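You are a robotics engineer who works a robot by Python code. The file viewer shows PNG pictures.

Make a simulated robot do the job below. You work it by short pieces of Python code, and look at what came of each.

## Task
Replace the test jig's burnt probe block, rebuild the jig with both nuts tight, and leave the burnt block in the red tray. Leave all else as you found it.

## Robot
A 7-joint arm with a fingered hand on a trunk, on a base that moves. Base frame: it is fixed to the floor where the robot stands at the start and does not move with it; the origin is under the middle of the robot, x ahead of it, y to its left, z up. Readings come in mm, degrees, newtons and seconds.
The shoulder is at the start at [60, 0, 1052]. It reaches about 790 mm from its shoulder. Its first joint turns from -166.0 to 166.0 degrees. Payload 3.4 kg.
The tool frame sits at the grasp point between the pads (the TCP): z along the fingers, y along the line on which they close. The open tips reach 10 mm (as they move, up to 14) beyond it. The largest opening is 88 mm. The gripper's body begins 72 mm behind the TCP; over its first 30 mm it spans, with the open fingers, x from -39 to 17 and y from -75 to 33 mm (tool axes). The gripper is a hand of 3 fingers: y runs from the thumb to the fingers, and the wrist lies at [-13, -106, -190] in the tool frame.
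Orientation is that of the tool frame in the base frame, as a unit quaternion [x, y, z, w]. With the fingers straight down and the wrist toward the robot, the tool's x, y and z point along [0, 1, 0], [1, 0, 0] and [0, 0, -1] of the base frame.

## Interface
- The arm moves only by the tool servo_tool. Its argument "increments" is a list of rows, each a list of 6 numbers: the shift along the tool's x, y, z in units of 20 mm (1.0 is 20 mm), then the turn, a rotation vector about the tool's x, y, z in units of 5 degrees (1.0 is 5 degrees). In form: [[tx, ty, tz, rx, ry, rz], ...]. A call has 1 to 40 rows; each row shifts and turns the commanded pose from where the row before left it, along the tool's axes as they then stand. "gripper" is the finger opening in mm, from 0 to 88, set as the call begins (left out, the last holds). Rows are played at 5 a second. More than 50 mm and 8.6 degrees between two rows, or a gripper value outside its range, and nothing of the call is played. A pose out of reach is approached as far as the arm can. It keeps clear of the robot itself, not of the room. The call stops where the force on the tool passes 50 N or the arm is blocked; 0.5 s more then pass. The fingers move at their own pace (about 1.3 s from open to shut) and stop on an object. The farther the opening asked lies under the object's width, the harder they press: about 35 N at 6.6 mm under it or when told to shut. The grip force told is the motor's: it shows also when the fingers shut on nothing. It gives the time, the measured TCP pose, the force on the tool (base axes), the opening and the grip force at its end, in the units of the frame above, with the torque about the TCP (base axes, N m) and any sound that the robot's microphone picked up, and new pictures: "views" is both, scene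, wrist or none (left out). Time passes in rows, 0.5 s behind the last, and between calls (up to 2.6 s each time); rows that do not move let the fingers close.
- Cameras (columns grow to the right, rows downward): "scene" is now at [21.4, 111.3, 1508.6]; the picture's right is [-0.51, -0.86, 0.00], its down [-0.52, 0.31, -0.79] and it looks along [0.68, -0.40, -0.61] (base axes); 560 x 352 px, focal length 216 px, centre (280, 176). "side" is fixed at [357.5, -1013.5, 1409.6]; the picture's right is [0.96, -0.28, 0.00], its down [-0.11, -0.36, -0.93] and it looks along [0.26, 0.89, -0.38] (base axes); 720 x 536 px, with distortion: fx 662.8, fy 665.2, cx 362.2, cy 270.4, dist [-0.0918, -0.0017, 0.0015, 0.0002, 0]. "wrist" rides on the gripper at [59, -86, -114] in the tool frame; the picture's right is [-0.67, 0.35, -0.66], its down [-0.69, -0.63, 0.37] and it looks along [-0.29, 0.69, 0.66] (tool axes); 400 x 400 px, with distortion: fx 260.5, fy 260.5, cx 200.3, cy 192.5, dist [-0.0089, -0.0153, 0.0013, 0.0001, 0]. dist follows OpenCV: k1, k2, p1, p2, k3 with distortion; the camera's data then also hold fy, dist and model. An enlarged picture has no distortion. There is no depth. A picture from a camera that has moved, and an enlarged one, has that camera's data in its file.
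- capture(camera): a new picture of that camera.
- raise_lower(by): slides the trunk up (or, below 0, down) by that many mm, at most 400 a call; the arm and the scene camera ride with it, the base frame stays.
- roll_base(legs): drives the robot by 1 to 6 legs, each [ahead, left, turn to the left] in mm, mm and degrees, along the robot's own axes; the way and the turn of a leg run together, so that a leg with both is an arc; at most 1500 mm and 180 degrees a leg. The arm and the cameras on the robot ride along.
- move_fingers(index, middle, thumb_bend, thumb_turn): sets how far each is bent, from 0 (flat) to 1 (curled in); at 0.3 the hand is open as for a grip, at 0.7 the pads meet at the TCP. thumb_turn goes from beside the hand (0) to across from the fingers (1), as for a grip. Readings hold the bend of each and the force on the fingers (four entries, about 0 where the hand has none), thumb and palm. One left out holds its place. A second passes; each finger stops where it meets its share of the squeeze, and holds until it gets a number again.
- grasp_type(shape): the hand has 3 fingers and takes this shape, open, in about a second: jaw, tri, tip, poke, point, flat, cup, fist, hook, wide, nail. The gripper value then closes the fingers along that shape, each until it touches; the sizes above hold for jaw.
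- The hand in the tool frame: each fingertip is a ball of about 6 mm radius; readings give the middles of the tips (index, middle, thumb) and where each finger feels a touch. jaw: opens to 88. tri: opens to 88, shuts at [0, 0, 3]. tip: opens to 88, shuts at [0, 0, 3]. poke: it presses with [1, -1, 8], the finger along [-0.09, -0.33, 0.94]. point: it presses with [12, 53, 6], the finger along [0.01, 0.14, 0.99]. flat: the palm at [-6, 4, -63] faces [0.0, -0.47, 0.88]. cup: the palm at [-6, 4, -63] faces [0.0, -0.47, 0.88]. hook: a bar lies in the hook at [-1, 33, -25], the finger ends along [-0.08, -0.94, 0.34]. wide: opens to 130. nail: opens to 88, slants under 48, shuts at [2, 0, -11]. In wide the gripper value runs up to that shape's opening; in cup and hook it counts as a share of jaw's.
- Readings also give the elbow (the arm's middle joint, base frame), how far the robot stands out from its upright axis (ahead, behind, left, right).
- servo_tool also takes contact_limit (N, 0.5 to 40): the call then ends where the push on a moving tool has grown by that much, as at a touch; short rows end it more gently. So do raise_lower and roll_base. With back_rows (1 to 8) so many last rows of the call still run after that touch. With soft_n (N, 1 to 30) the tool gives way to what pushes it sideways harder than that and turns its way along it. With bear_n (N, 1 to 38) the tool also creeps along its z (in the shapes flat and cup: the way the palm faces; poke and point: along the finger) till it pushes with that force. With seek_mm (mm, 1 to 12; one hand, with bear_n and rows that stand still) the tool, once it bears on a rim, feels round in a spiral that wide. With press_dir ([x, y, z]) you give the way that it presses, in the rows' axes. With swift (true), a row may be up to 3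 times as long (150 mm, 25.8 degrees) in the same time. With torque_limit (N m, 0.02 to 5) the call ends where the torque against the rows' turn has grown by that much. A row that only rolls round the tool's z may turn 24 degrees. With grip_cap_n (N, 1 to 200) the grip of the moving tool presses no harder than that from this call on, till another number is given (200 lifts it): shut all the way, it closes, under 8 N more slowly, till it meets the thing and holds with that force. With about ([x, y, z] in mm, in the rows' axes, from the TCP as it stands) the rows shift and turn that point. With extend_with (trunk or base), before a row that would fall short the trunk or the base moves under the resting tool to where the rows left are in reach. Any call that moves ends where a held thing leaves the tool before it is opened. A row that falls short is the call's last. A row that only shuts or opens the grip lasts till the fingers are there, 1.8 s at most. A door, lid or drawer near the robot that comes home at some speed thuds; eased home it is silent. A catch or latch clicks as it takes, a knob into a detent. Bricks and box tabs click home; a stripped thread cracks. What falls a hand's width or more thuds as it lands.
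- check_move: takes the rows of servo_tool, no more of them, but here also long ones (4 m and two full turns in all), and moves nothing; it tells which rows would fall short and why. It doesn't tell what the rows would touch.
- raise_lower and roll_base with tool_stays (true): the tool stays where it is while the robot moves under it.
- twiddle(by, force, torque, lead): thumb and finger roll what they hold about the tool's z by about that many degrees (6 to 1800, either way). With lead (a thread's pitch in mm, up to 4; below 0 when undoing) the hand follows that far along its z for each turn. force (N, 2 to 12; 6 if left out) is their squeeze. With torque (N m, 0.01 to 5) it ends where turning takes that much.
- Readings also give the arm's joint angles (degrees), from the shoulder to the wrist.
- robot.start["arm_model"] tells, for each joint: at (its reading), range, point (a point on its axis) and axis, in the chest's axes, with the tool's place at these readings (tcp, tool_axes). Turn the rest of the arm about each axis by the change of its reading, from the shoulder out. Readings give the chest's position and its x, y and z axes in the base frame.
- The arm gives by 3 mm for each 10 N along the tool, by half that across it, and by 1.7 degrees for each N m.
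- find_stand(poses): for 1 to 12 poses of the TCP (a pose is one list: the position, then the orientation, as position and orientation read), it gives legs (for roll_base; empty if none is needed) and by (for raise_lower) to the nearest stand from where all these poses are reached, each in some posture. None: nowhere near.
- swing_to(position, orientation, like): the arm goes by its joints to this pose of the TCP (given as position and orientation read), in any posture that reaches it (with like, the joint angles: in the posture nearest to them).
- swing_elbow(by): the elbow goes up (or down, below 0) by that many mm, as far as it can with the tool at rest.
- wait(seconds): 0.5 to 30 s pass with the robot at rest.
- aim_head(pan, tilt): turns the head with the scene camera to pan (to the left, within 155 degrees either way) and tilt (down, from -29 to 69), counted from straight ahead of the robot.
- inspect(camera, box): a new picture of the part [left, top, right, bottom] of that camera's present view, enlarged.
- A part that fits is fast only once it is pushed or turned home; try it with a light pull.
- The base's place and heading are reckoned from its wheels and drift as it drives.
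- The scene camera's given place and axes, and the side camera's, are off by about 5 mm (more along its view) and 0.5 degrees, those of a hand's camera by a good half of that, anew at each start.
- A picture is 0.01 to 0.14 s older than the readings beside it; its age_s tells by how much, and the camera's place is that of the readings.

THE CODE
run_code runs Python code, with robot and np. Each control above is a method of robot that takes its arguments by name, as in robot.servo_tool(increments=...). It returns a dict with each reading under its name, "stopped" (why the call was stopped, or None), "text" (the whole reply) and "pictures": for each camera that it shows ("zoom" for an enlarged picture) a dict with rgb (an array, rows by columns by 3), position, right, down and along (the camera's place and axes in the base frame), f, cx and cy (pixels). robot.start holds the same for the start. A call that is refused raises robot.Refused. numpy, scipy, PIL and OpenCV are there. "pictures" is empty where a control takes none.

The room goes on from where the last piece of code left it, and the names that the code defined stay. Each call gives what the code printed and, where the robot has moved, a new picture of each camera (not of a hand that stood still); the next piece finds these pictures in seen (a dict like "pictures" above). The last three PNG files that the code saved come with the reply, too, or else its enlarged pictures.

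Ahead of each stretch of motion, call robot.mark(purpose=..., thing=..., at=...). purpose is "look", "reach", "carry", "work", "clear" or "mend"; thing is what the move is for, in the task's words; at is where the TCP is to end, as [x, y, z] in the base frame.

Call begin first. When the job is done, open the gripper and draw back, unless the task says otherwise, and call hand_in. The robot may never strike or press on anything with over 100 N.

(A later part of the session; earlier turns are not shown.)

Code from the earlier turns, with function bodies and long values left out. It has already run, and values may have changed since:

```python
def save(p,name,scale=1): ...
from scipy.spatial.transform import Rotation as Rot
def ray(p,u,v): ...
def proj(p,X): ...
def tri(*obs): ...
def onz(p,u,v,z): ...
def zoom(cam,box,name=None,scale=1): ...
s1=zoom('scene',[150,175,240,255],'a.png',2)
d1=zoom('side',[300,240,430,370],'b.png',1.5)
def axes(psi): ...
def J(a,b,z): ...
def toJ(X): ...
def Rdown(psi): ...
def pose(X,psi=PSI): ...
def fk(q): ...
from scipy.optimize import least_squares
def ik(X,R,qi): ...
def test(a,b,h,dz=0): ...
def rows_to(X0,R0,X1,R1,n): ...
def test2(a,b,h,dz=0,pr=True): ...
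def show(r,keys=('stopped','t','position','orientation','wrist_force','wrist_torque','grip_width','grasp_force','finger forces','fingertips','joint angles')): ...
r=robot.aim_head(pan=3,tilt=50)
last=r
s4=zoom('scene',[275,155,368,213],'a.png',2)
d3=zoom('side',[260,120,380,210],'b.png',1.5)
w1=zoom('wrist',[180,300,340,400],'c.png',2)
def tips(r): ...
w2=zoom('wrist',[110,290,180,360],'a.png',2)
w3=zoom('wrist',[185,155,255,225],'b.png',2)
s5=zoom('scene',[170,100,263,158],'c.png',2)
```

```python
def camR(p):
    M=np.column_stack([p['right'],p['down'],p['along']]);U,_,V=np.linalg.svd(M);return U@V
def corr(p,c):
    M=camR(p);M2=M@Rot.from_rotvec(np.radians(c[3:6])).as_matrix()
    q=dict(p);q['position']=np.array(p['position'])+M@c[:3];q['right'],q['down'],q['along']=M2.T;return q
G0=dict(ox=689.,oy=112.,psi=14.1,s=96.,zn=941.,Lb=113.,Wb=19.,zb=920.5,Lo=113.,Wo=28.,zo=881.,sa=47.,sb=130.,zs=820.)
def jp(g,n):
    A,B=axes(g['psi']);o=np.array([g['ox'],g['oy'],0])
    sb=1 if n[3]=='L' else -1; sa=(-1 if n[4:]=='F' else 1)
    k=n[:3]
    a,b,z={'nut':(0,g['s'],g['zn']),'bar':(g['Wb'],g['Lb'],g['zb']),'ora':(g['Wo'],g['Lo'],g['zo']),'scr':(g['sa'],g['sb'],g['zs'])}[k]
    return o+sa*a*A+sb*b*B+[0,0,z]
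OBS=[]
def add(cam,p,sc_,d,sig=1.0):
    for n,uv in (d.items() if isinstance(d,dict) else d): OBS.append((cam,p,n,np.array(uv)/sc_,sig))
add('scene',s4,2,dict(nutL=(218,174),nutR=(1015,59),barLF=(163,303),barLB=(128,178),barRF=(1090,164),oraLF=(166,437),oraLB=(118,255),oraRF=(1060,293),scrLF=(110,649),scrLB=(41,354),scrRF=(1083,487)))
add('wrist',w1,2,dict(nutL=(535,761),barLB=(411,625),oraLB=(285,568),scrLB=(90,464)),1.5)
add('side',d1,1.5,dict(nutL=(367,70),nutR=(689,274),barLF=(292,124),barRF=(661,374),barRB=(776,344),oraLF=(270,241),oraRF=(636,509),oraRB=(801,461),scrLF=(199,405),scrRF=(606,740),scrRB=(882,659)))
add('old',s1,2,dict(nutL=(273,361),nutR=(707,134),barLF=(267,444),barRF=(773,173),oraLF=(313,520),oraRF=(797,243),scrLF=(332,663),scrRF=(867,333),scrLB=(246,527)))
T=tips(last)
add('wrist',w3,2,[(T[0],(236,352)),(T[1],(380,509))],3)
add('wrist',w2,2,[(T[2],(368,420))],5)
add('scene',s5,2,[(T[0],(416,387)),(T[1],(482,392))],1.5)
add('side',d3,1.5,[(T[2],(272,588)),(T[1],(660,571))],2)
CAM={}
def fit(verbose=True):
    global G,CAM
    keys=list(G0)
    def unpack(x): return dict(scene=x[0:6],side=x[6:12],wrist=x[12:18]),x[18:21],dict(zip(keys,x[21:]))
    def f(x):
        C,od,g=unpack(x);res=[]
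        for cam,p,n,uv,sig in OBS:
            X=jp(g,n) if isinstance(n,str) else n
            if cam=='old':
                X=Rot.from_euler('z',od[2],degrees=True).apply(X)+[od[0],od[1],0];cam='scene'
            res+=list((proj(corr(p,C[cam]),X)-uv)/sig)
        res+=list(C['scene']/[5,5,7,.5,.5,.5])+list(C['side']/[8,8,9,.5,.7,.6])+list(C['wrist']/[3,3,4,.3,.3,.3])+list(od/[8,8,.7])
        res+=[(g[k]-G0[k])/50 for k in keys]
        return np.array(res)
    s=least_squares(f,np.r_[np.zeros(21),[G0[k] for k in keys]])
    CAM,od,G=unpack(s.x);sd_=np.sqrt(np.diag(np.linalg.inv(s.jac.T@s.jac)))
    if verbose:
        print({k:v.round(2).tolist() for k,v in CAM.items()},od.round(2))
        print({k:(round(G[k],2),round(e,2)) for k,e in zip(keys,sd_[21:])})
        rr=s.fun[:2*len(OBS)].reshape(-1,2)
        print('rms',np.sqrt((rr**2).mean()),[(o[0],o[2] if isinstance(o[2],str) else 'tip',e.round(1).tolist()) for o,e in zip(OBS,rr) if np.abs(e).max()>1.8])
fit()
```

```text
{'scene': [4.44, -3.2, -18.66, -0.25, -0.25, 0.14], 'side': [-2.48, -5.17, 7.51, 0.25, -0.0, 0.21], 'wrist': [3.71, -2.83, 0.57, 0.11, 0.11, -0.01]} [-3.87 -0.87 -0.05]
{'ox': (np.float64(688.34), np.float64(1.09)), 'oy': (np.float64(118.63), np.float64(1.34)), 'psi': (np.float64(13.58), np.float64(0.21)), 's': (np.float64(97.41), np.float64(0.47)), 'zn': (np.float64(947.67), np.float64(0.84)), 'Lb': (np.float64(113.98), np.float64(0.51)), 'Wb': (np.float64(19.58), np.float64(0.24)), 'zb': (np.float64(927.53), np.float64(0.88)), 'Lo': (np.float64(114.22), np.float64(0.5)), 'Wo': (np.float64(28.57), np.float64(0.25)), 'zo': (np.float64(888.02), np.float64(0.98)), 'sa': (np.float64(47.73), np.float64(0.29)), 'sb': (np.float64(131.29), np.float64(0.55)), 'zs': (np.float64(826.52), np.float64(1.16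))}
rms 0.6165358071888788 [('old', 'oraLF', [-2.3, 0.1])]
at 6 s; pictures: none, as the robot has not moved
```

```python
O=np.array([G['ox'],G['oy'],0]);PSI=G['psi']
def cur(): return np.array(last['position'],float),Rot.from_quat(last['orientation'])
def mkrows(path,Rs):
    rows=[]
    for i in range(1,len(path)):
        R=Rs[i-1]
        rows.append([float(x) for x in R.inv().apply(path[i]-path[i-1])/20]+[float(x) for x in np.degrees((R.inv()*Rs[i]).as_rotvec())/5])
    return rows
def plan(wps,R1=None,step=30,rad=25,ease=True,rotspan=(0,1),start=None):
    X0,R0=start if start else cur()
    if R1 is None: R1=Rdown(PSI)
    W=[X0]+[np.array(w,float) for w in wps]
    D=[W[0]]
    for i in range(1,len(W)-1):
        l0=np.linalg.norm(W[i]-W[i-1]);l1=np.linalg.norm(W[i+1]-W[i])
        if l0<1e-6 or l1<1e-6: continue
        a=W[i]+(W[i-1]-W[i])/l0*min(rad,l0/2);b=W[i]+(W[i+1]-W[i])/l1*min(rad,l1/2)
        D+=[(1-t)**2*a+2*t*(1-t)*W[i]+t*t*b for t in np.linspace(0,1,12)]
    D.append(W[-1]);D=np.array(D)
    S=np.r_[0,np.cumsum(np.linalg.norm(np.diff(D,axis=0),axis=1))];L=S[-1]
    dR=(R0.inv()*R1).as_rotvec();ang=np.degrees(np.linalg.norm(dR))
    k=1.5 if ease else 1
    n=int(max(1,np.ceil(k*L/step),np.ceil(k*ang/7/(rotspan[1]-rotspan[0]))));n=min(n,40)
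    u=np.linspace(0,1,n+1)
    if ease: u=3*u**2-2*u**3
    path=[np.array([np.interp(x*L,S,D[:,j]) for j in range(3)]) for x in u] if L>1e-6 else [X0]*(n+1)
    Rs=[R0*Rot.from_rotvec(dR*np.clip((x-rotspan[0])/(rotspan[1]-rotspan[0]),0,1)) for x in u]
    return mkrows(path,Rs)
def rep(r,full=False):
    X=np.array(r['position']);R=Rot.from_quat(r['orientation']);A,B=axes(PSI);F=np.array(r['wrist_force'])
    M=R.as_matrix()
    print('t',r['t'],'J',toJ(X),'yaw %.1f'%np.degrees(np.arctan2(M[1,1],M[0,1])),'tilt(a,b)',np.degrees([M[:,2]@A,M[:,2]@B]).round(2),'F(abz)',np.round([F@A,F@B,F[2]],1),'T',r['wrist_torque'],'w',r['grip_width'],'gf',r['grasp_force'],'stop',r['stopped'])
    extra=[l for l in r['text'].split('\n') if l.split(':')[0] not in ('t','position','orientation','wrist_force','wrist_torque','grip_width','grasp_force','shape','bend','joint angles','elbow','trunk travel left (down, up)','robot x, y, heading','stands out','chest position','chest axes','head pan, tilt','finger forces','fingertips')]
    if full: print('  ',r['finger forces'],r['fingertips'],r['joint angles'],r['chest position'])
    if extra: print('  ',extra)
def do(r,full=False):
    global last
    last=r;rep(r,full);return r
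def servo(rows,full=False,**k): return do(robot.servo_tool(increments=rows,**k),full)
def go(wps,R1=None,step=30,rad=25,ease=True,rotspan=(0,1),full=False,**k): return servo(plan(wps,R1,step,rad,ease,rotspan),full,**k)
def mark(p,t,X): robot.mark(purpose=p,thing=t,at=[round(float(x),1) for x in X])
S_=G['s']
tgt=J(0,S_,975)
print(robot.check_move(increments=plan([J(0,S_+20,1010),tgt]))['text'])
mark('reach','left nut',J(0,S_,944))
do(robot.grasp_type(shape='tip'),True)
go([J(0,S_+20,1010),tgt],gripper=52,full=True)
```

```text
every row is in reach
fingertips at the last pose, as now bent (base frame): [[712.0, 229.0, 972.0], [716.0, 216.0, 971.0], [617.0, 201.0, 973.0]]
t 6.7 J [  54.7  325.1 1031.2] yaw -0.2 tilt(a,b) [ 0.12 -0.2 ] F(abz) [-0.2 -0.3 -0.1] T [-0.04, -0.03, -0.01] w 86.0 gf 0.0 stop None
   [0.1, 0.1, 0.1, 0.1, 0.0, 0.0] [[-0.5, 48.4, 2.6], [-7.1, -4.0, -38.2], [-0.1, -50.3, 0.8]] [82.1, -41.8, 101.5, 64.2, 21.2, 70.9, 34.8] [252.8, 71.7, 942.1]
t 10.6 J [ -1.6  97.5 973.8] yaw 13.6 tilt(a,b) [0.25 0.05] F(abz) [0.7 0.2 0.1] T [0.0, -0.04, 0.02] w 53.3 gf 0.0 stop None
   [0.0, 0.1, 0.1, 0.0, 0.0, 0.0] [[0.1, 32.1, 4.3], [-7.3, -3.1, -39.6], [0.3, -33.5, 3.5]] [27.8, -22.2, 40.9, 119.1, 20.1, 41.5, -8.7] [252.7, 71.2, 942.1]
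   ["joints allow a turn about the tool's z of: [10.0, -150.0]"]
at 11 s; pictures: scene, wrist, side
```

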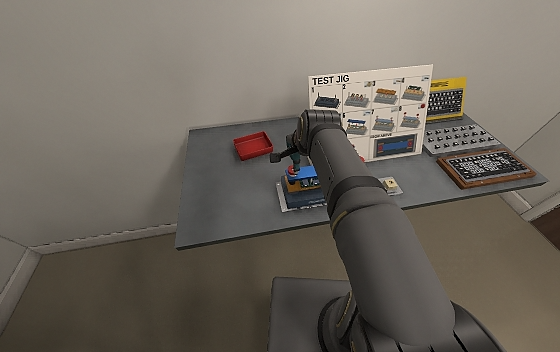

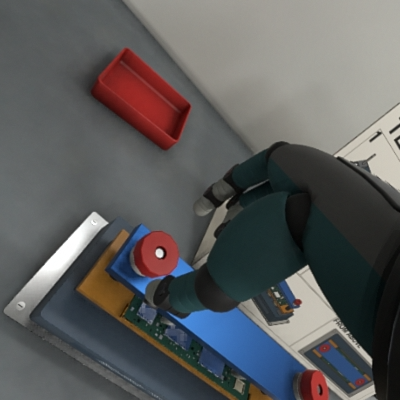

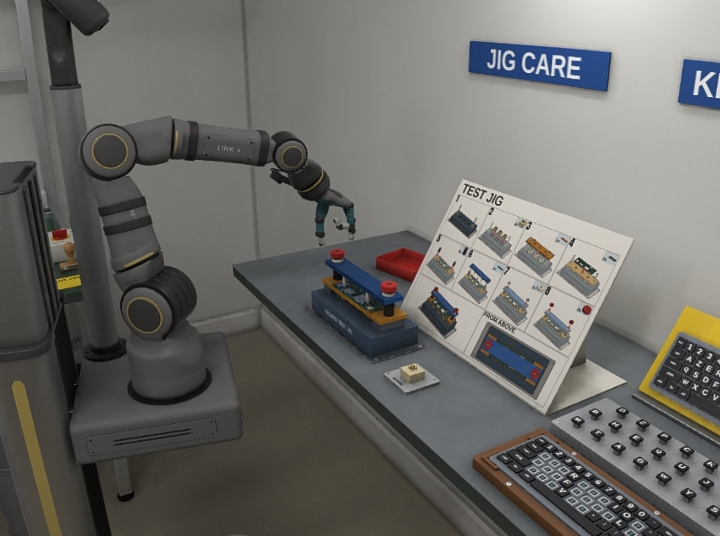

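```python
def C(p,cam): return corr(p,CAM[cam])
def zat(cam,X,half=None,name=None,scale=2):
    p=robot.capture(camera=cam)['pictures'][cam];u,v=proj(C(p,cam),X)
    H,W=p['rgb'].shape[:2]
    if half is None: half=W/12
    hv=half*H/W
    u=np.clip(u,half,W-half);v=np.clip(v,hv,H-hv)
    return zoom(cam,[u-half,v-hv,u+half,v+hv],name,scale)
def pr(p,cam,Xs,sc_):
    for k,X in Xs.items(): print(cam,k,(proj(C(p,cam),X)*sc_).round(1))
T=tips(last);Xs=dict(idx=T[0],th=T[2],nut=jp(G,'nutL'))
w4=zat('wrist',J(0,S_,958),70,'a.png',2.5);pr(w4,'wrist',Xs,2.5)
d4=zat('side',J(0,S_,955),None,'b.png',1.5);pr(d4,'side',Xs,1.5)
s6=zat('scene',J(0,S_,955),None,'c.png',2);pr(s6,'scene',Xs,2)
```

```text
wrist idx [710.6 220.6]
wrist th [386.1 843.4]
wrist nut [438.2 524.9]
side idx [661.3 320.1]
side th [401.2 367.5]
side nut [544.1 435.5]
scene idx [533.7 212.9]
scene th [598.8 421.9]
scene nut [559.8 371.5]
at 11 s; pictures: a.png, b.png, c.png
```

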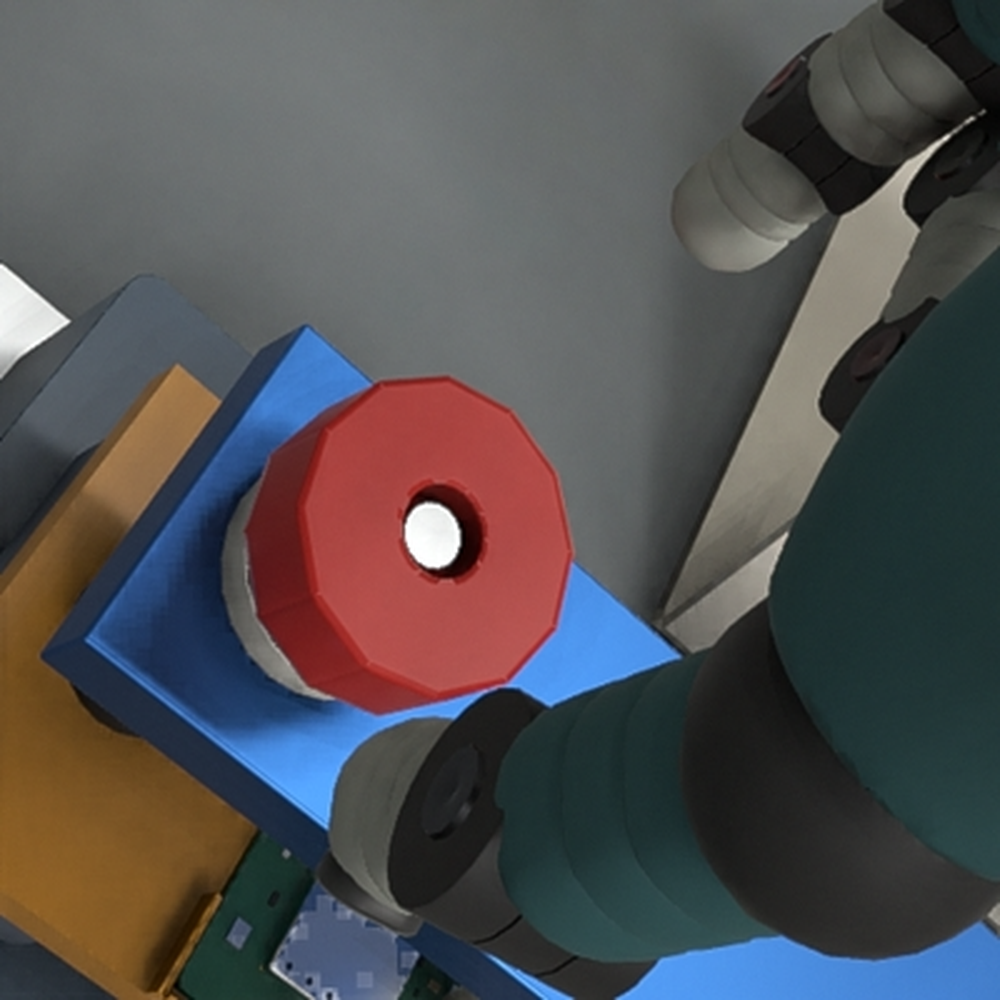

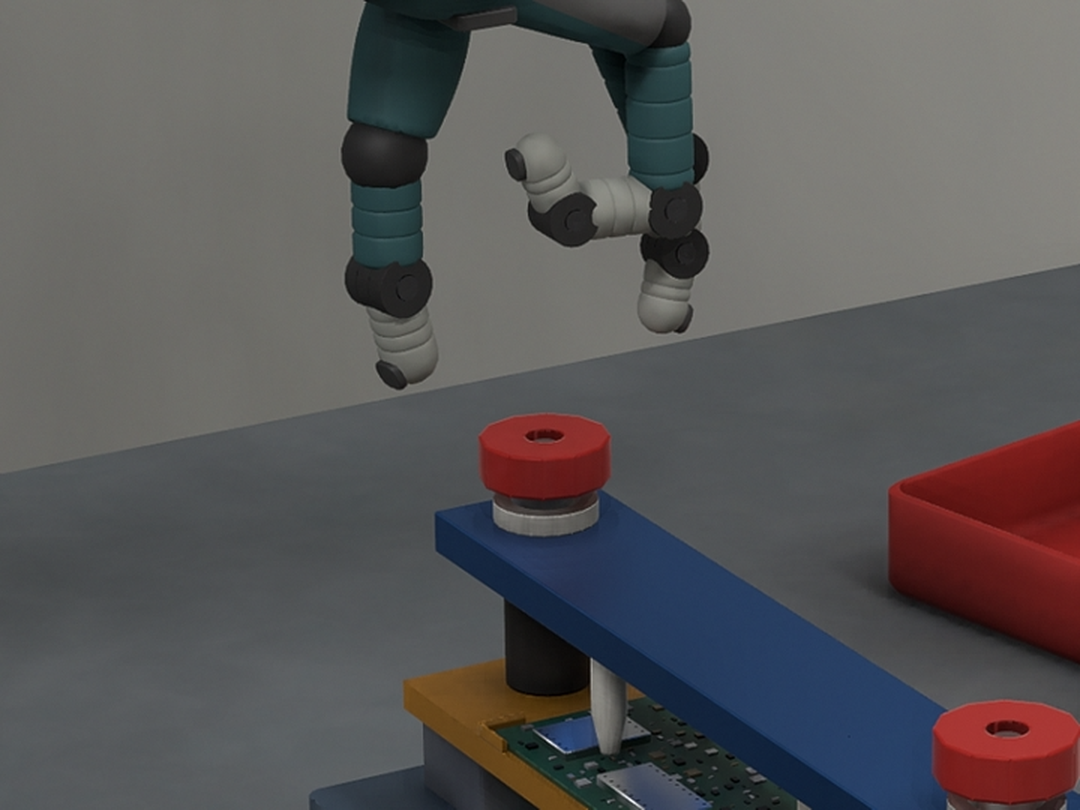

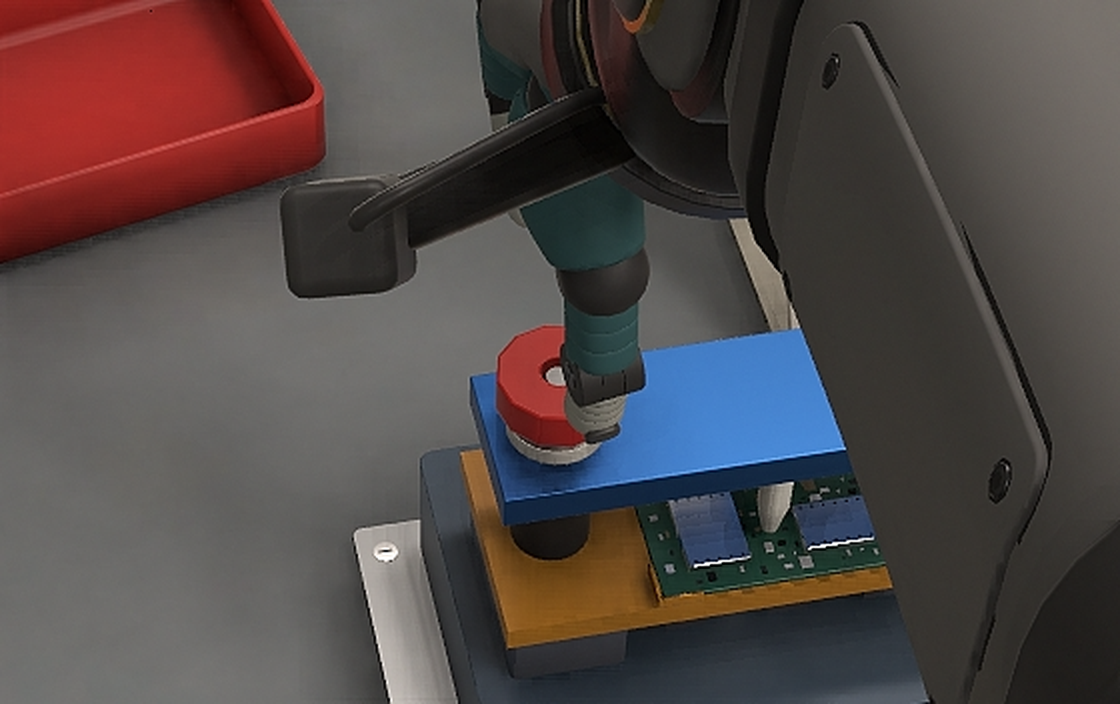

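```python
r=robot.capture(camera='wrist');print(r.keys());print(r['text'])
r=robot.wait(seconds=0.5);do(r,True)
T=tips(last);Xs=dict(idx=T[0],mid=T[1],th=T[2],nut=jp(G,'nutL'))
pr(w4,'wrist',Xs,2.5);pr(d4,'side',Xs,1.5)
w5=zoom('wrist',[0,190,200,390],'a.png',2.5)
w6=zoom('wrist',[265,335,365,400],'b.png',2.5)
print(w4['position'],w5['position'])
```

```text
dict_keys(['stopped', 'text', 'taken', 'pictures'])
taken
t 11.1 J [ -1.6  97.4 973.8] yaw 13.6 tilt(a,b) [0.25 0.05] F(abz) [0.2 0.4 0.1] T [0.03, 0.03, 0.03] w 53.3 gf 0.1 stop None
   [0.0, 0.0, 0.0, 0.0, 0.0, 0.0] [[0.1, 32.1, 4.3], [-7.3, -3.1, -39.6], [0.3, -33.5, 3.5]] [27.8, -22.2, 40.9, 119.1, 20.1, 41.5, -8.7] [252.7, 71.2, 942.1]
   ['mean force: [-0.26, -0.26, -0.03]']
wrist idx [711.2 221.5]
wrist mid [1025.   433.7]
wrist th [386.9 844.4]
wrist nut [438.2 524.9]
side idx [661.4 320.2]
side mid [535.  168.3]
side th [401.3 367.6]
side nut [544.1 435.5]
[ 565.7  248.5 1087.2] [ 565.7  248.5 1087.2]
at 11 s; pictures: scene, wrist, side, a.png, b.png
```

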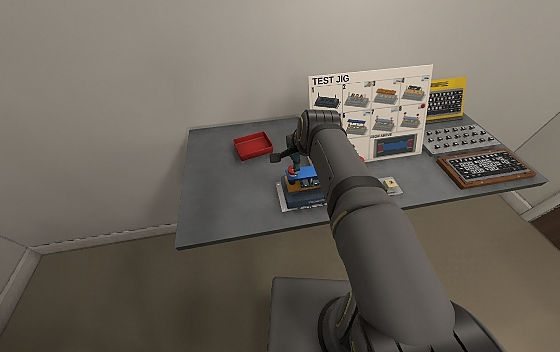

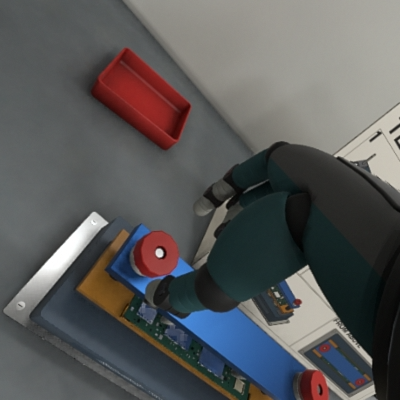

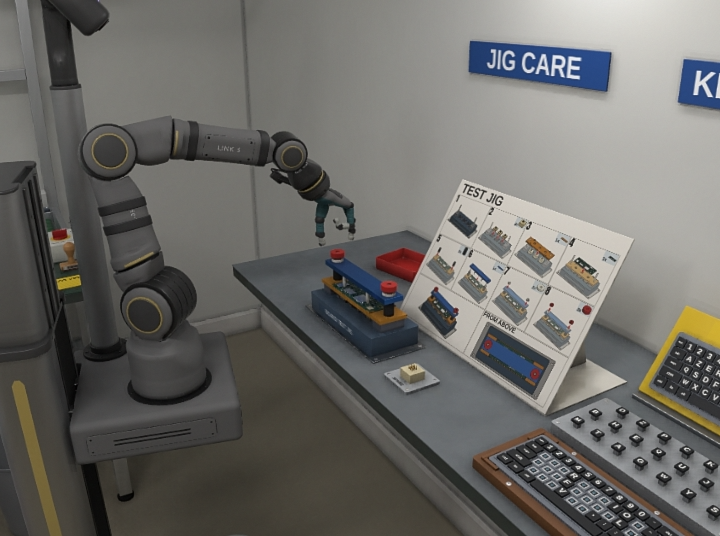

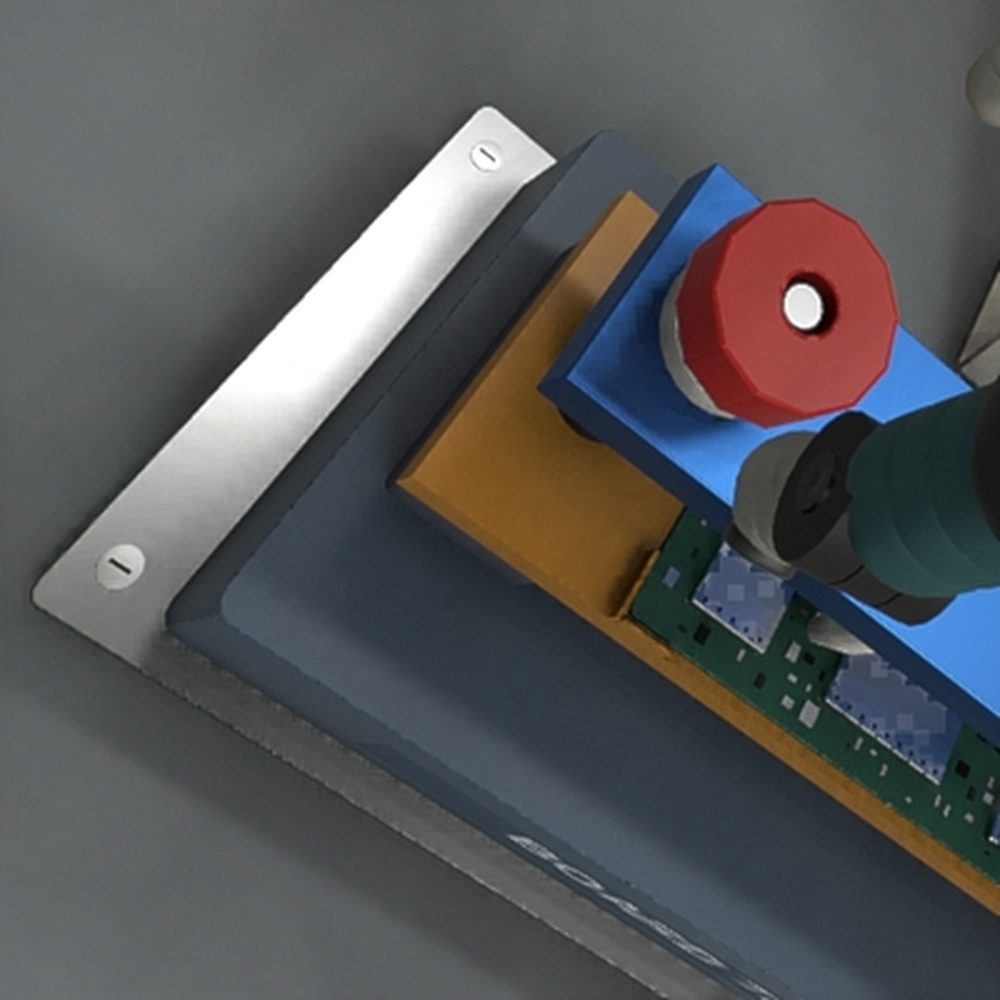

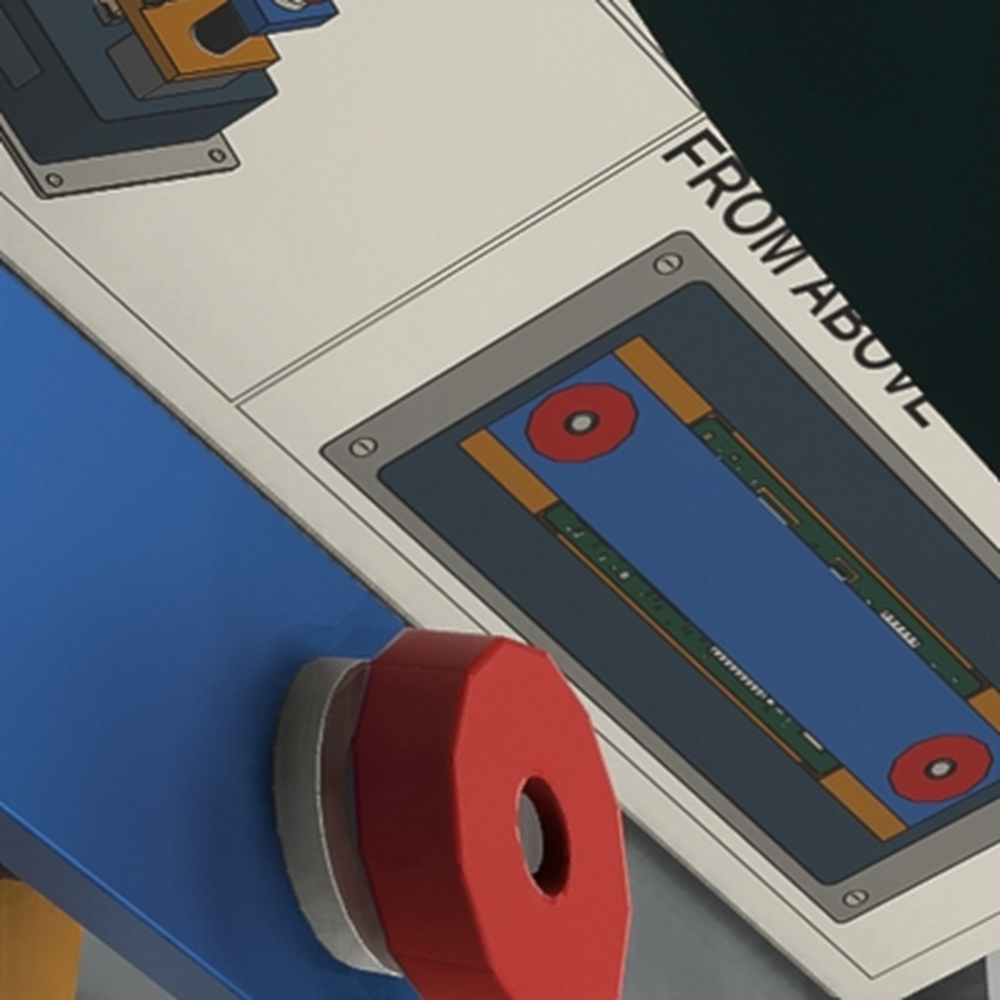

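```python
add('wrist',w4,2.5,dict(nutL=(443,531),barLB=(307,326),barLF=(85,641),oraLB=(178,365)),1.2)
add('wrist',w5,2.5,dict(scrLB=(486,155),scrLF=(121,566),oraLF=(397,483)),1.0)
add('wrist',w6,2.5,dict(nutR=(543,836)),1.5)
add('wrist',w4,2.5,[(T[0],(727,215)),(T[2],(421,808))],2.5)
add('side',d4,1.5,[(T[0],(663,308)),(T[2],(411,358)),(T[1],(542,158))],1.5)
add('scene',s6,2,[(T[2],(596,413))],2)
fit()
```

```text
{'scene': [4.99, -2.23, -21.47, -0.29, -0.25, 0.32], 'side': [-8.19, -1.83, -0.75, 0.3, 0.22, 0.14], 'wrist': [3.14, -2.02, -0.63, 0.22, 0.09, 0.12]} [-1.83  2.27 -0.1 ]
{'ox': (np.float64(687.52), np.float64(0.35)), 'oy': (np.float64(117.48), np.float64(0.32)), 'psi': (np.float64(13.41), np.float64(0.09)), 's': (np.float64(97.72), np.float64(0.24)), 'zn': (np.float64(946.25), np.float64(0.4)), 'Lb': (np.float64(114.32), np.float64(0.26)), 'Wb': (np.float64(19.8), np.float64(0.16)), 'zb': (np.float64(925.93), np.float64(0.42)), 'Lo': (np.float64(114.91), np.float64(0.26)), 'Wo': (np.float64(29.32), np.float64(0.18)), 'zo': (np.float64(885.99), np.float64(0.49)), 'sa': (np.float64(47.97), np.float64(0.2)), 'sb': (np.float64(132.04), np.float64(0.3)), 'zs': (np.float64(824.24), np.float64(0.63))}
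rms 1.1219273944681836 [('side', 'oraRF', [-2.5, -0.9]), ('old', 'oraLF', [-2.2, 0.7]), ('wrist', 'tip', [1.7, -2.6]), ('wrist', 'tip', [2.5, -2.6]), ('wrist', 'oraLF', [4.2, -1.4]), ('wrist', 'tip', [-3.3, 3.7]), ('side', 'tip', [0.5, 2.2]), ('side', 'tip', [-2.2, 0.7])]
at 11 s; pictures: none, as the robot has not moved
```

```python
O=np.array([G['ox'],G['oy'],0]);PSI=G['psi'];S_=G['s']
Z=[0]*6
mark('reach','left nut',J(0,S_,945))
go([J(0.3,S_,945)],gripper=44,step=15,contact_limit=8)
servo([Z,Z,Z,Z],gripper=0,grip_cap_n=25,full=True)
d=zat('side',J(0,S_,945),None,'b.png',1.5);w=zat('wrist',J(0,S_,945),60,'a.png',2)
```

```text
t 12.8 J [  1.3  97.6 945. ] yaw 13.6 tilt(a,b) [-0.39  0.13] F(abz) [-0.5  0.6 -0.4] T [0.01, -0.01, 0.0] w 43.2 gf 0.1 stop None
   ["joints allow a turn about the tool's z of: [10.0, -160.0]"]
t 14.9 J [  1.1  98.3 944.7] yaw 13.8 tilt(a,b) [-0.39  0.13] F(abz) [-1.3  3.4  0.2] T [0.0, 0.0, 0.06] w 21.6 gf 24.5 stop None
   [22.7, 0.0, 0.0, 0.0, 22.4, 0.0] [[2.0, 15.6, 2.3], [-7.6, -3.2, -46.6], [0.3, -18.1, 1.8]] [27.9, -20.0, 42.8, 122.6, 19.4, 36.4, -8.2] [252.5, 71.6, 942.1]
   ['mean force: [-1.07, 0.97, 0.18]', 'touch: [[1.4, 14.2, 2.9], -, [-0.7, -15.3, 2.7]]', "joints allow a turn about the tool's z of: [10.0, -160.0]"]
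at 15 s; pictures: scene, wrist, side, b.png, a.png
```

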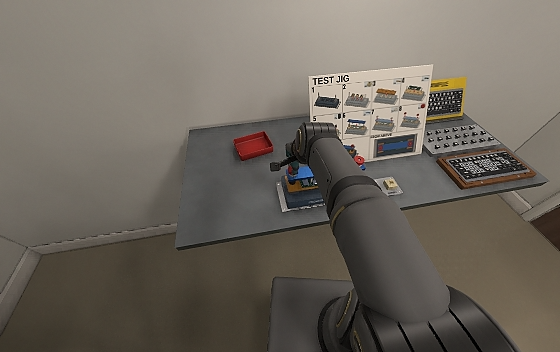

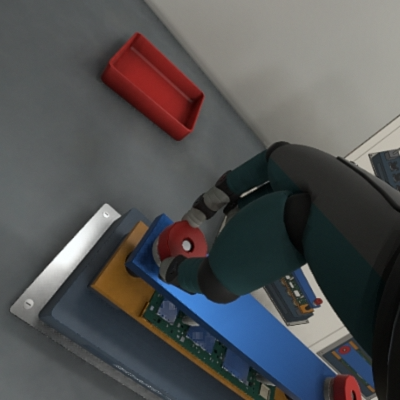

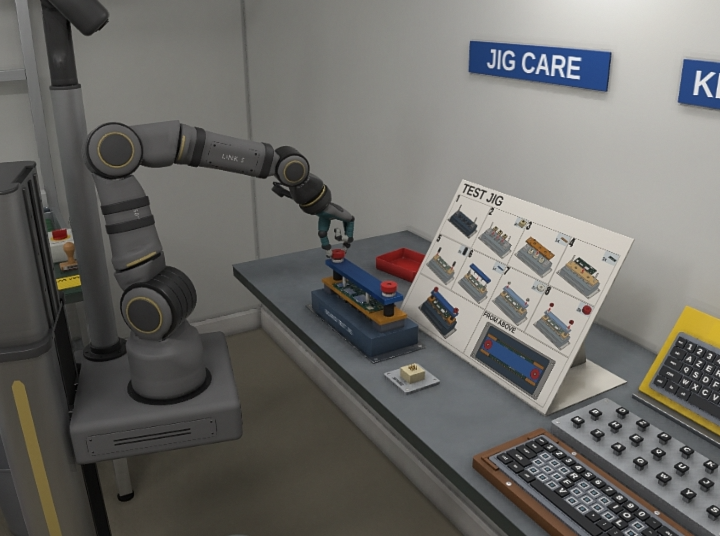

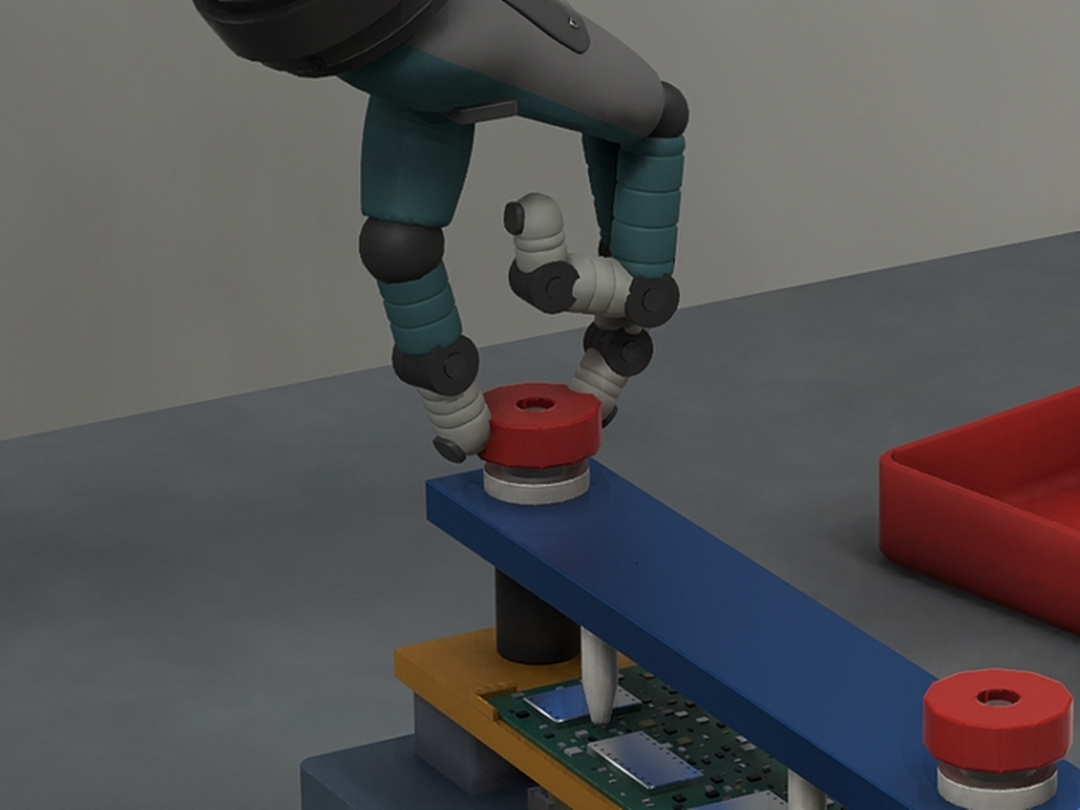

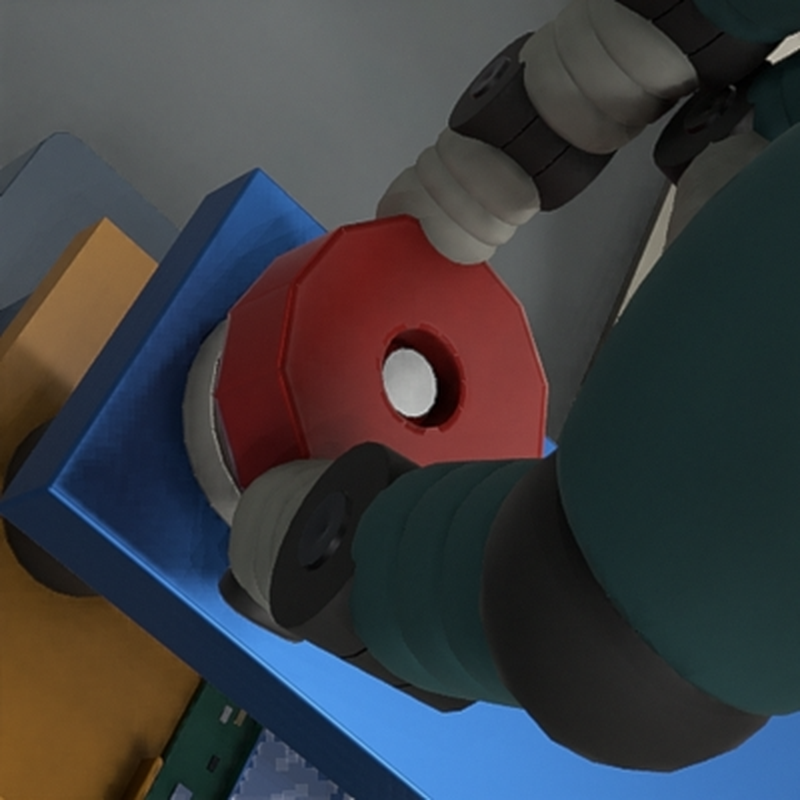

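```python
add('wrist',w,2,dict(nutL=(423,380),barLB=(258,169),barLF=(51,489),oraLB=(105,218)),1.2)
mark('work','left nut',J(0,S_,945))
for i in range(5):
    r=servo([[0,0,0,0,0,-0.8]],torque_limit=1.0)
    print(r['fingertips'])
    if r['stopped']: break
w=zat('wrist',J(0,S_,945),60,'a.png',2)
```

```text
t 15.6 J [  1.4  98.9 944.6] yaw 17.2 tilt(a,b) [-0.4   0.11] F(abz) [-0.1  2.5 -0.2] T [0.01, -0.02, 0.06] w 21.7 gf 24.9 stop None
   ['touch: [[1.3, 12.8, 3.6], -, [1.1, -14.6, 2.8]]', "joints allow a turn about the tool's z of: [20.0, -150.0]"]
[[2.0, 15.6, 2.3], [-6.7, -1.9, -48.6], [2.1, -17.6, 1.9]]
t 16.3 J [  1.5  98.7 944.5] yaw 21.3 tilt(a,b) [-0.17 -0.15] F(abz) [-1.4  2.   0.9] T [0.01, 0.01, -0.02] w 21.6 gf 25.3 stop None
   ['touch: [[1.8, 12.7, 2.3], -, [1.4, -14.5, 1.7]]', "joints allow a turn about the tool's z of: [20.0, -150.0]"]
[[1.2, 14.4, 3.0], [-6.7, -1.9, -48.6], [4.3, -17.8, 2.1]]
t 17.1 J [  1.7  99.2 944.7] yaw 25.4 tilt(a,b) [-0.33 -0.16] F(abz) [-3.9  2.3 -0.7] T [0.0, -0.01, 0.02] w 21.6 gf 25.0 stop None
   ['touch: [[-1.5, 12.6, 3.2], -, [2.4, -16.3, 2.3]]', "joints allow a turn about the tool's z of: [30.0, -140.0]"]
[[0.2, 15.9, 3.3], [-7.7, -2.0, -50.9], [3.7, -19.0, 2.1]]
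t 18.0 J [  1.3  99.1 944.7] yaw 29.5 tilt(a,b) [-0.49  0.15] F(abz) [-1.9  3.  -0.1] T [0.02, -0.01, -0.04] w 21.8 gf 25.1 stop None
   ['touch: [[0.3, 13.0, 3.6], -, [1.9, -14.8, 3.0]]', "joints allow a turn about the tool's z of: [30.0, -140.0]"]
[[1.3, 15.0, 2.9], [-6.8, -1.9, -48.5], [3.8, -17.9, 2.0]]
t 18.7 J [  1.2  99.5 944.6] yaw 33.4 tilt(a,b) [-0.49  0.13] F(abz) [-3.5  4.   0.1] T [0.01, -0.01, -0.01] w 21.6 gf 25.1 stop None
   ['touch: [[0.5, 13.4, 2.3], -, [1.9, -15.7, 1.9]]', "joints allow a turn about the tool's z of: [40.0, -140.0]"]
[[1.9, 15.4, 3.3], [-6.8, -1.9, -48.5], [3.9, -18.2, 2.1]]
at 19 s; pictures: scene, wrist, side, a.png
```

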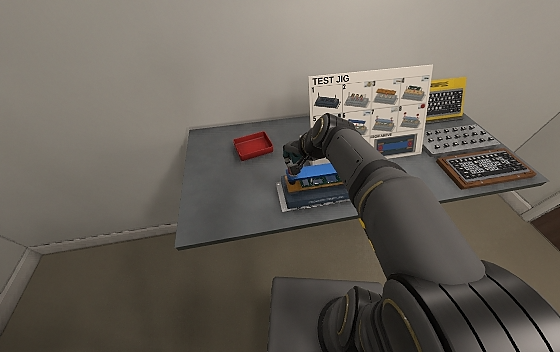

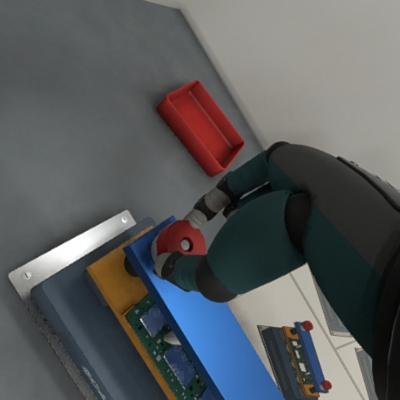

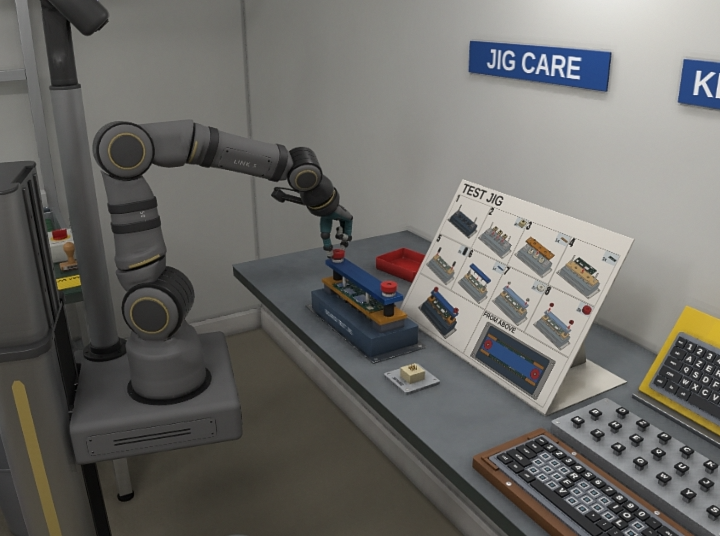

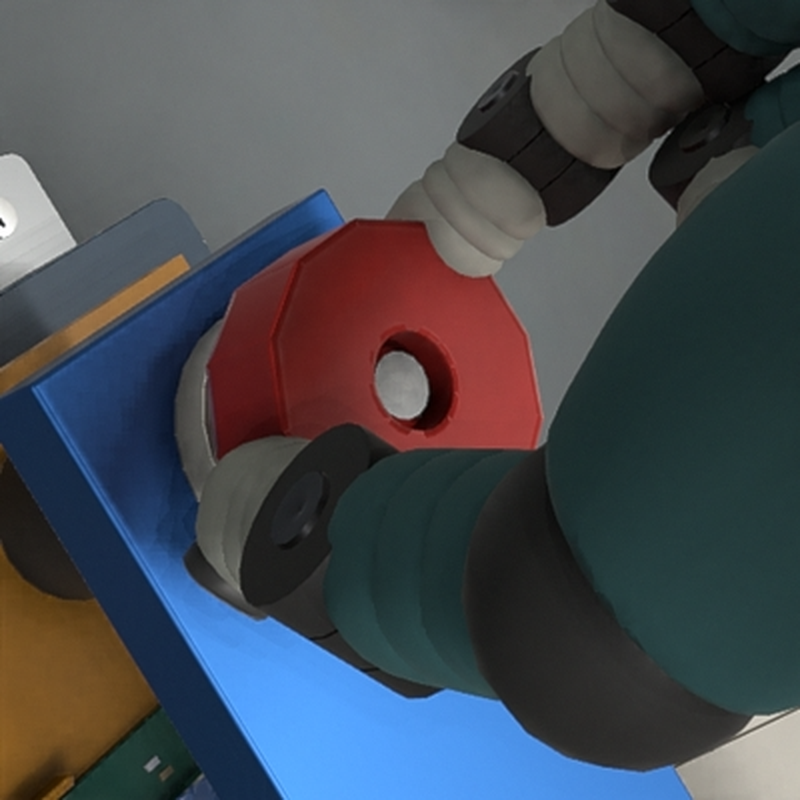

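```python
wA=OBS[-1][1];wB=w
def angs(p,cam,c,vs,sc_,z):
    p=C(p,cam);c0=onz(p,c[0]/sc_,c[1]/sc_,z);out=[]
    for v in vs:
        o,d=ray(p,v[0]/sc_,v[1]/sc_);X=o+d*(z-o[2])/d[2]-c0
        out.append((round(np.degrees(np.arctan2(X[1],X[0]))%30,1),round(np.hypot(X[0],X[1]),1)))
    print(toJ(c0),out)
angs(w4,'wrist',(443,531),[(382,380),(448,377),(512,409),(558,474),(573,552),(558,629),(510,683),(440,697),(367,665),(315,595),(302,510),(327,428)],2.5,946.3)
angs(wA,'wrist',(423,380),[(341,227),(291,287),(281,364),(548,388),(520,305)],2,946.3)
angs(wB,'wrist',(415,380),[(355,220),(297,258),(271,337),(541,420),(529,338)],2,946.3)
```

```text
[2.000e-01 9.750e+01 9.463e+02] [(np.float64(12.5), np.float64(15.1)), (np.float64(13.7), np.float64(15.0)), (np.float64(14.0), np.float64(15.2)), (np.float64(13.6), np.float64(15.1)), (np.float64(14.0), np.float64(14.9)), (np.float64(14.1), np.float64(15.1)), (np.float64(14.5), np.float64(15.0)), (np.float64(14.4), np.float64(14.8)), (np.float64(13.6), np.float64(14.7)), (np.float64(13.5), np.float64(14.8)), (np.float64(14.5), np.float64(14.7)), (np.float64(12.8), np.float64(14.8))]
[  2.   97.3 946.3] [(np.float64(20.0), np.float64(15.2)), (np.float64(21.8), np.float64(15.2)), (np.float64(18.0), np.float64(15.0)), (np.float64(19.9), np.float64(15.0)), (np.float64(21.3), np.float64(14.9))]
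[  1.5  98.2 946.3] [(np.float64(29.3), np.float64(15.1)), (np.float64(29.2), np.float64(15.4)), (np.float64(28.9), np.float64(15.2)), (np.float64(28.2), np.float64(14.9)), (np.float64(28.1), np.float64(15.2))]
at 19 s; pictures: none, as the robot has not moved
```

```python
dN0=zat('side',J(0,S_,945),None)
r=robot.twiddle(by=-360,lead=-1.5,force=6);do(r,True)
dN1=zat('side',J(0,S_,945),None,'b.png',1.5);w=zat('wrist',J(0,S_,945),60,'a.png',2)
```

```text
t 70.9 J [  1.8  99.  947.6] yaw 93.2 tilt(a,b) [-0.32 -0.4 ] F(abz) [-0.2  0.7 -0.1] T [0.04, -0.03, -0.03] w 36.4 gf 0.0 stop None
   [0.0, 0.0, 0.1, 0.0, 0.0, 0.0] [[0.7, 25.3, 4.7], [-6.6, -2.8, -39.5], [-0.3, -26.3, 2.9]] [7.8, 7.7, 15.4, 99.6, 36.1, 73.9, -96.4] [252.4, 71.1, 940.8]
   ['mean force: [-0.08, 0.3, 0.06]', 'fingers rolled: -360.0', 'strokes: 6']
at 71 s; pictures: scene, wrist, side, b.png, a.png
```

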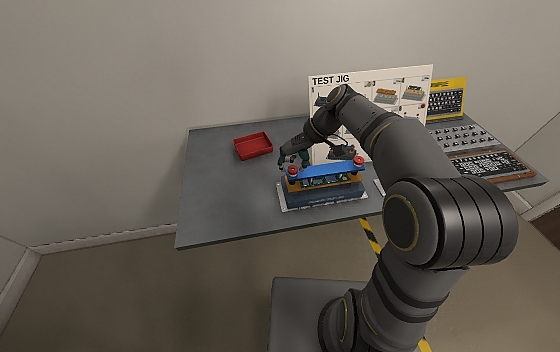

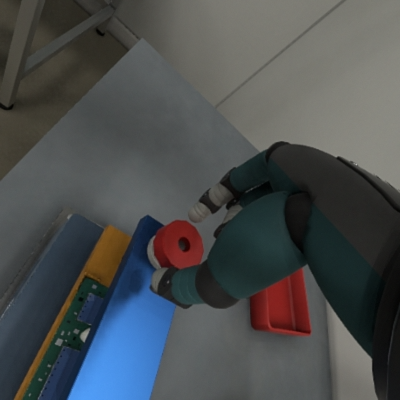

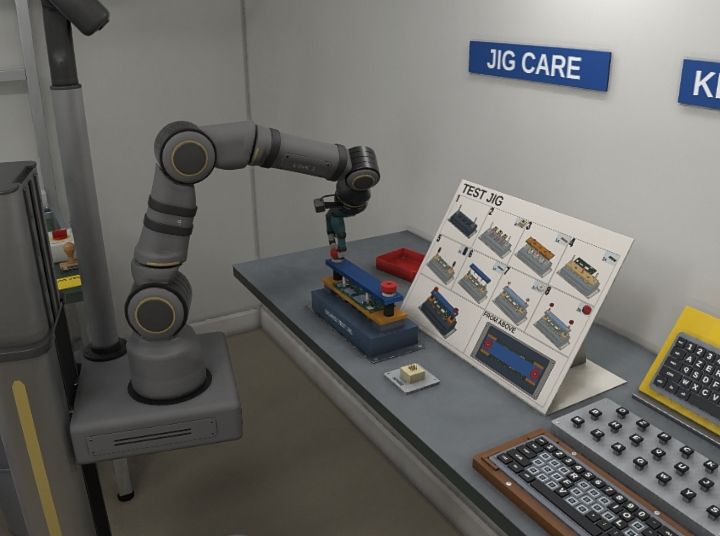

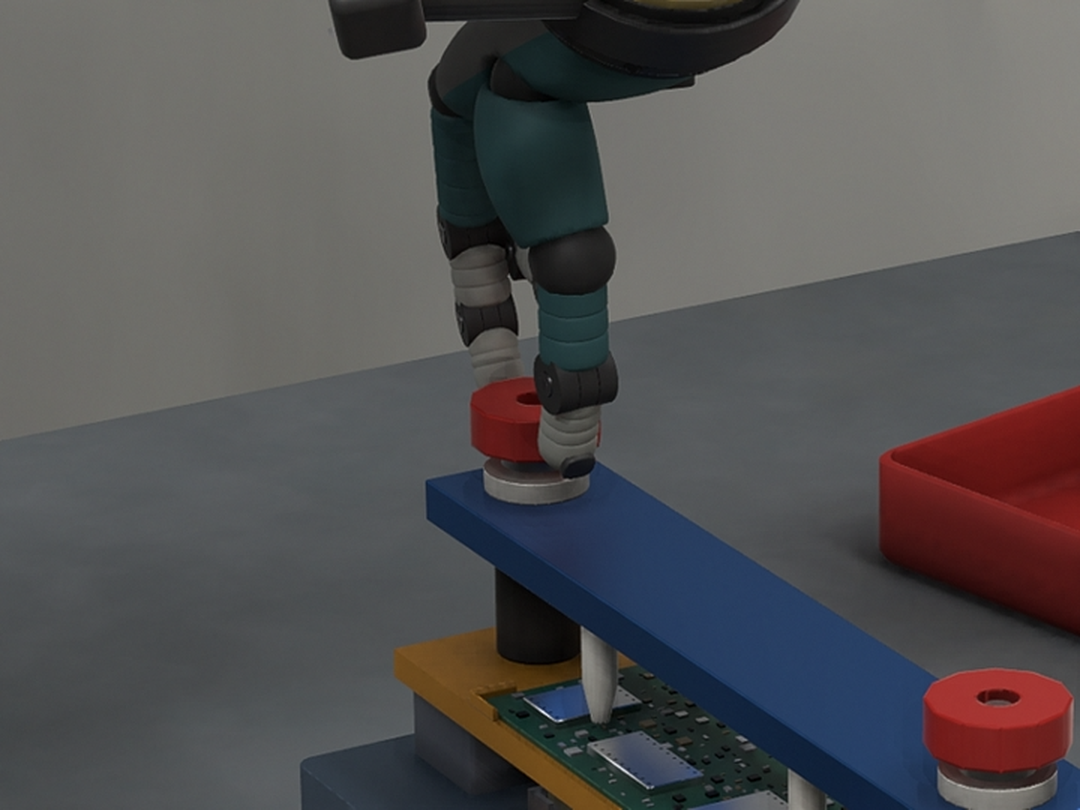

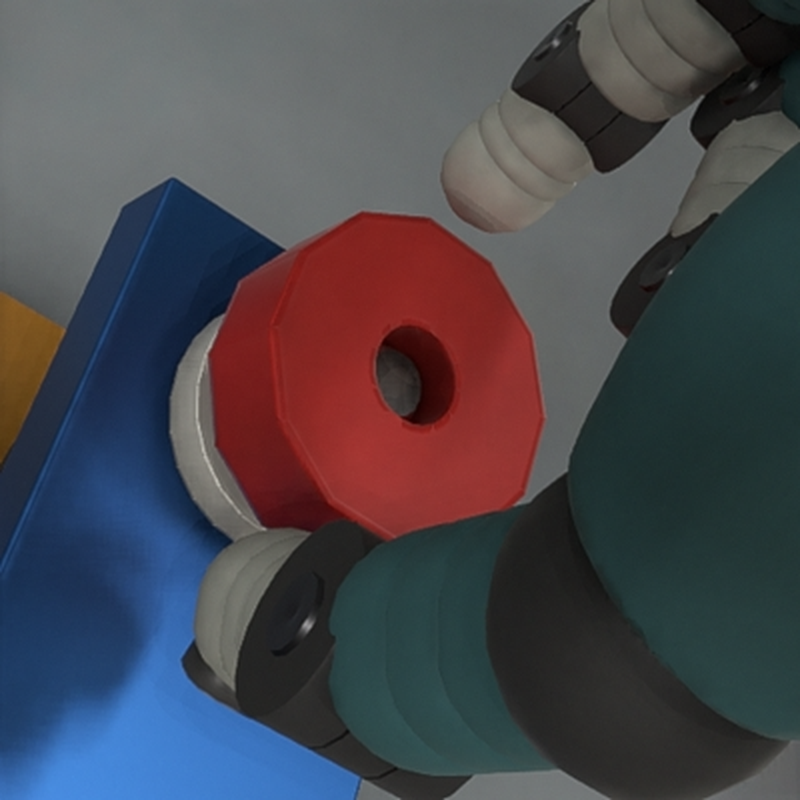

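```python
import time
add('wrist',w,2,dict(barLF=(172,178)),1.2)
mark('work','left nut',J(0,S_,952))
X,R=cur()
go([J(0.8,S_+0.3,946.3)],Rdown(PSI),gripper=42)
t0=time.time()
r=robot.twiddle(by=-1800,lead=-1.5,force=6);do(r,True);print(time.time()-t0)
dN1=zat('side',J(0,S_,945),None,'b.png',1.5);w=zat('wrist',cur()[0],60,'a.png',2)
```

```text
t 74.9 J [-4.000e-01  9.830e+01  9.465e+02] yaw 13.5 tilt(a,b) [-0.07  0.09] F(abz) [0.5 0.1 0.2] T [0.0, -0.03, 0.0] w 40.7 gf 0.0 stop None
   ["joints allow a turn about the tool's z of: [30.0, -160.0]"]
t 139.2 J [  1.   98.8 951.4] yaw 153.1 tilt(a,b) [0.18 0.18] F(abz) [ 0.6  0.4 -0.4] T [0.05, -0.03, 0.01] w 28.5 gf 0.1 stop None
   [0.0, 0.0, 0.0, 0.1, 0.1, 0.0] [[0.5, 22.2, 3.7], [-6.6, -2.8, -39.5], [0.3, -21.9, 3.0]] [-3.5, 28.5, 14.3, 71.2, 19.3, 107.6, -134.1] [252.6, 71.2, 940.8]
   ['mean force: [0.09, 0.11, 0.04]', 'fingers rolled: -620.0', 'strokes: 7']
83.54916644096375
at 139 s; pictures: scene, wrist, side, b.png, a.png
```

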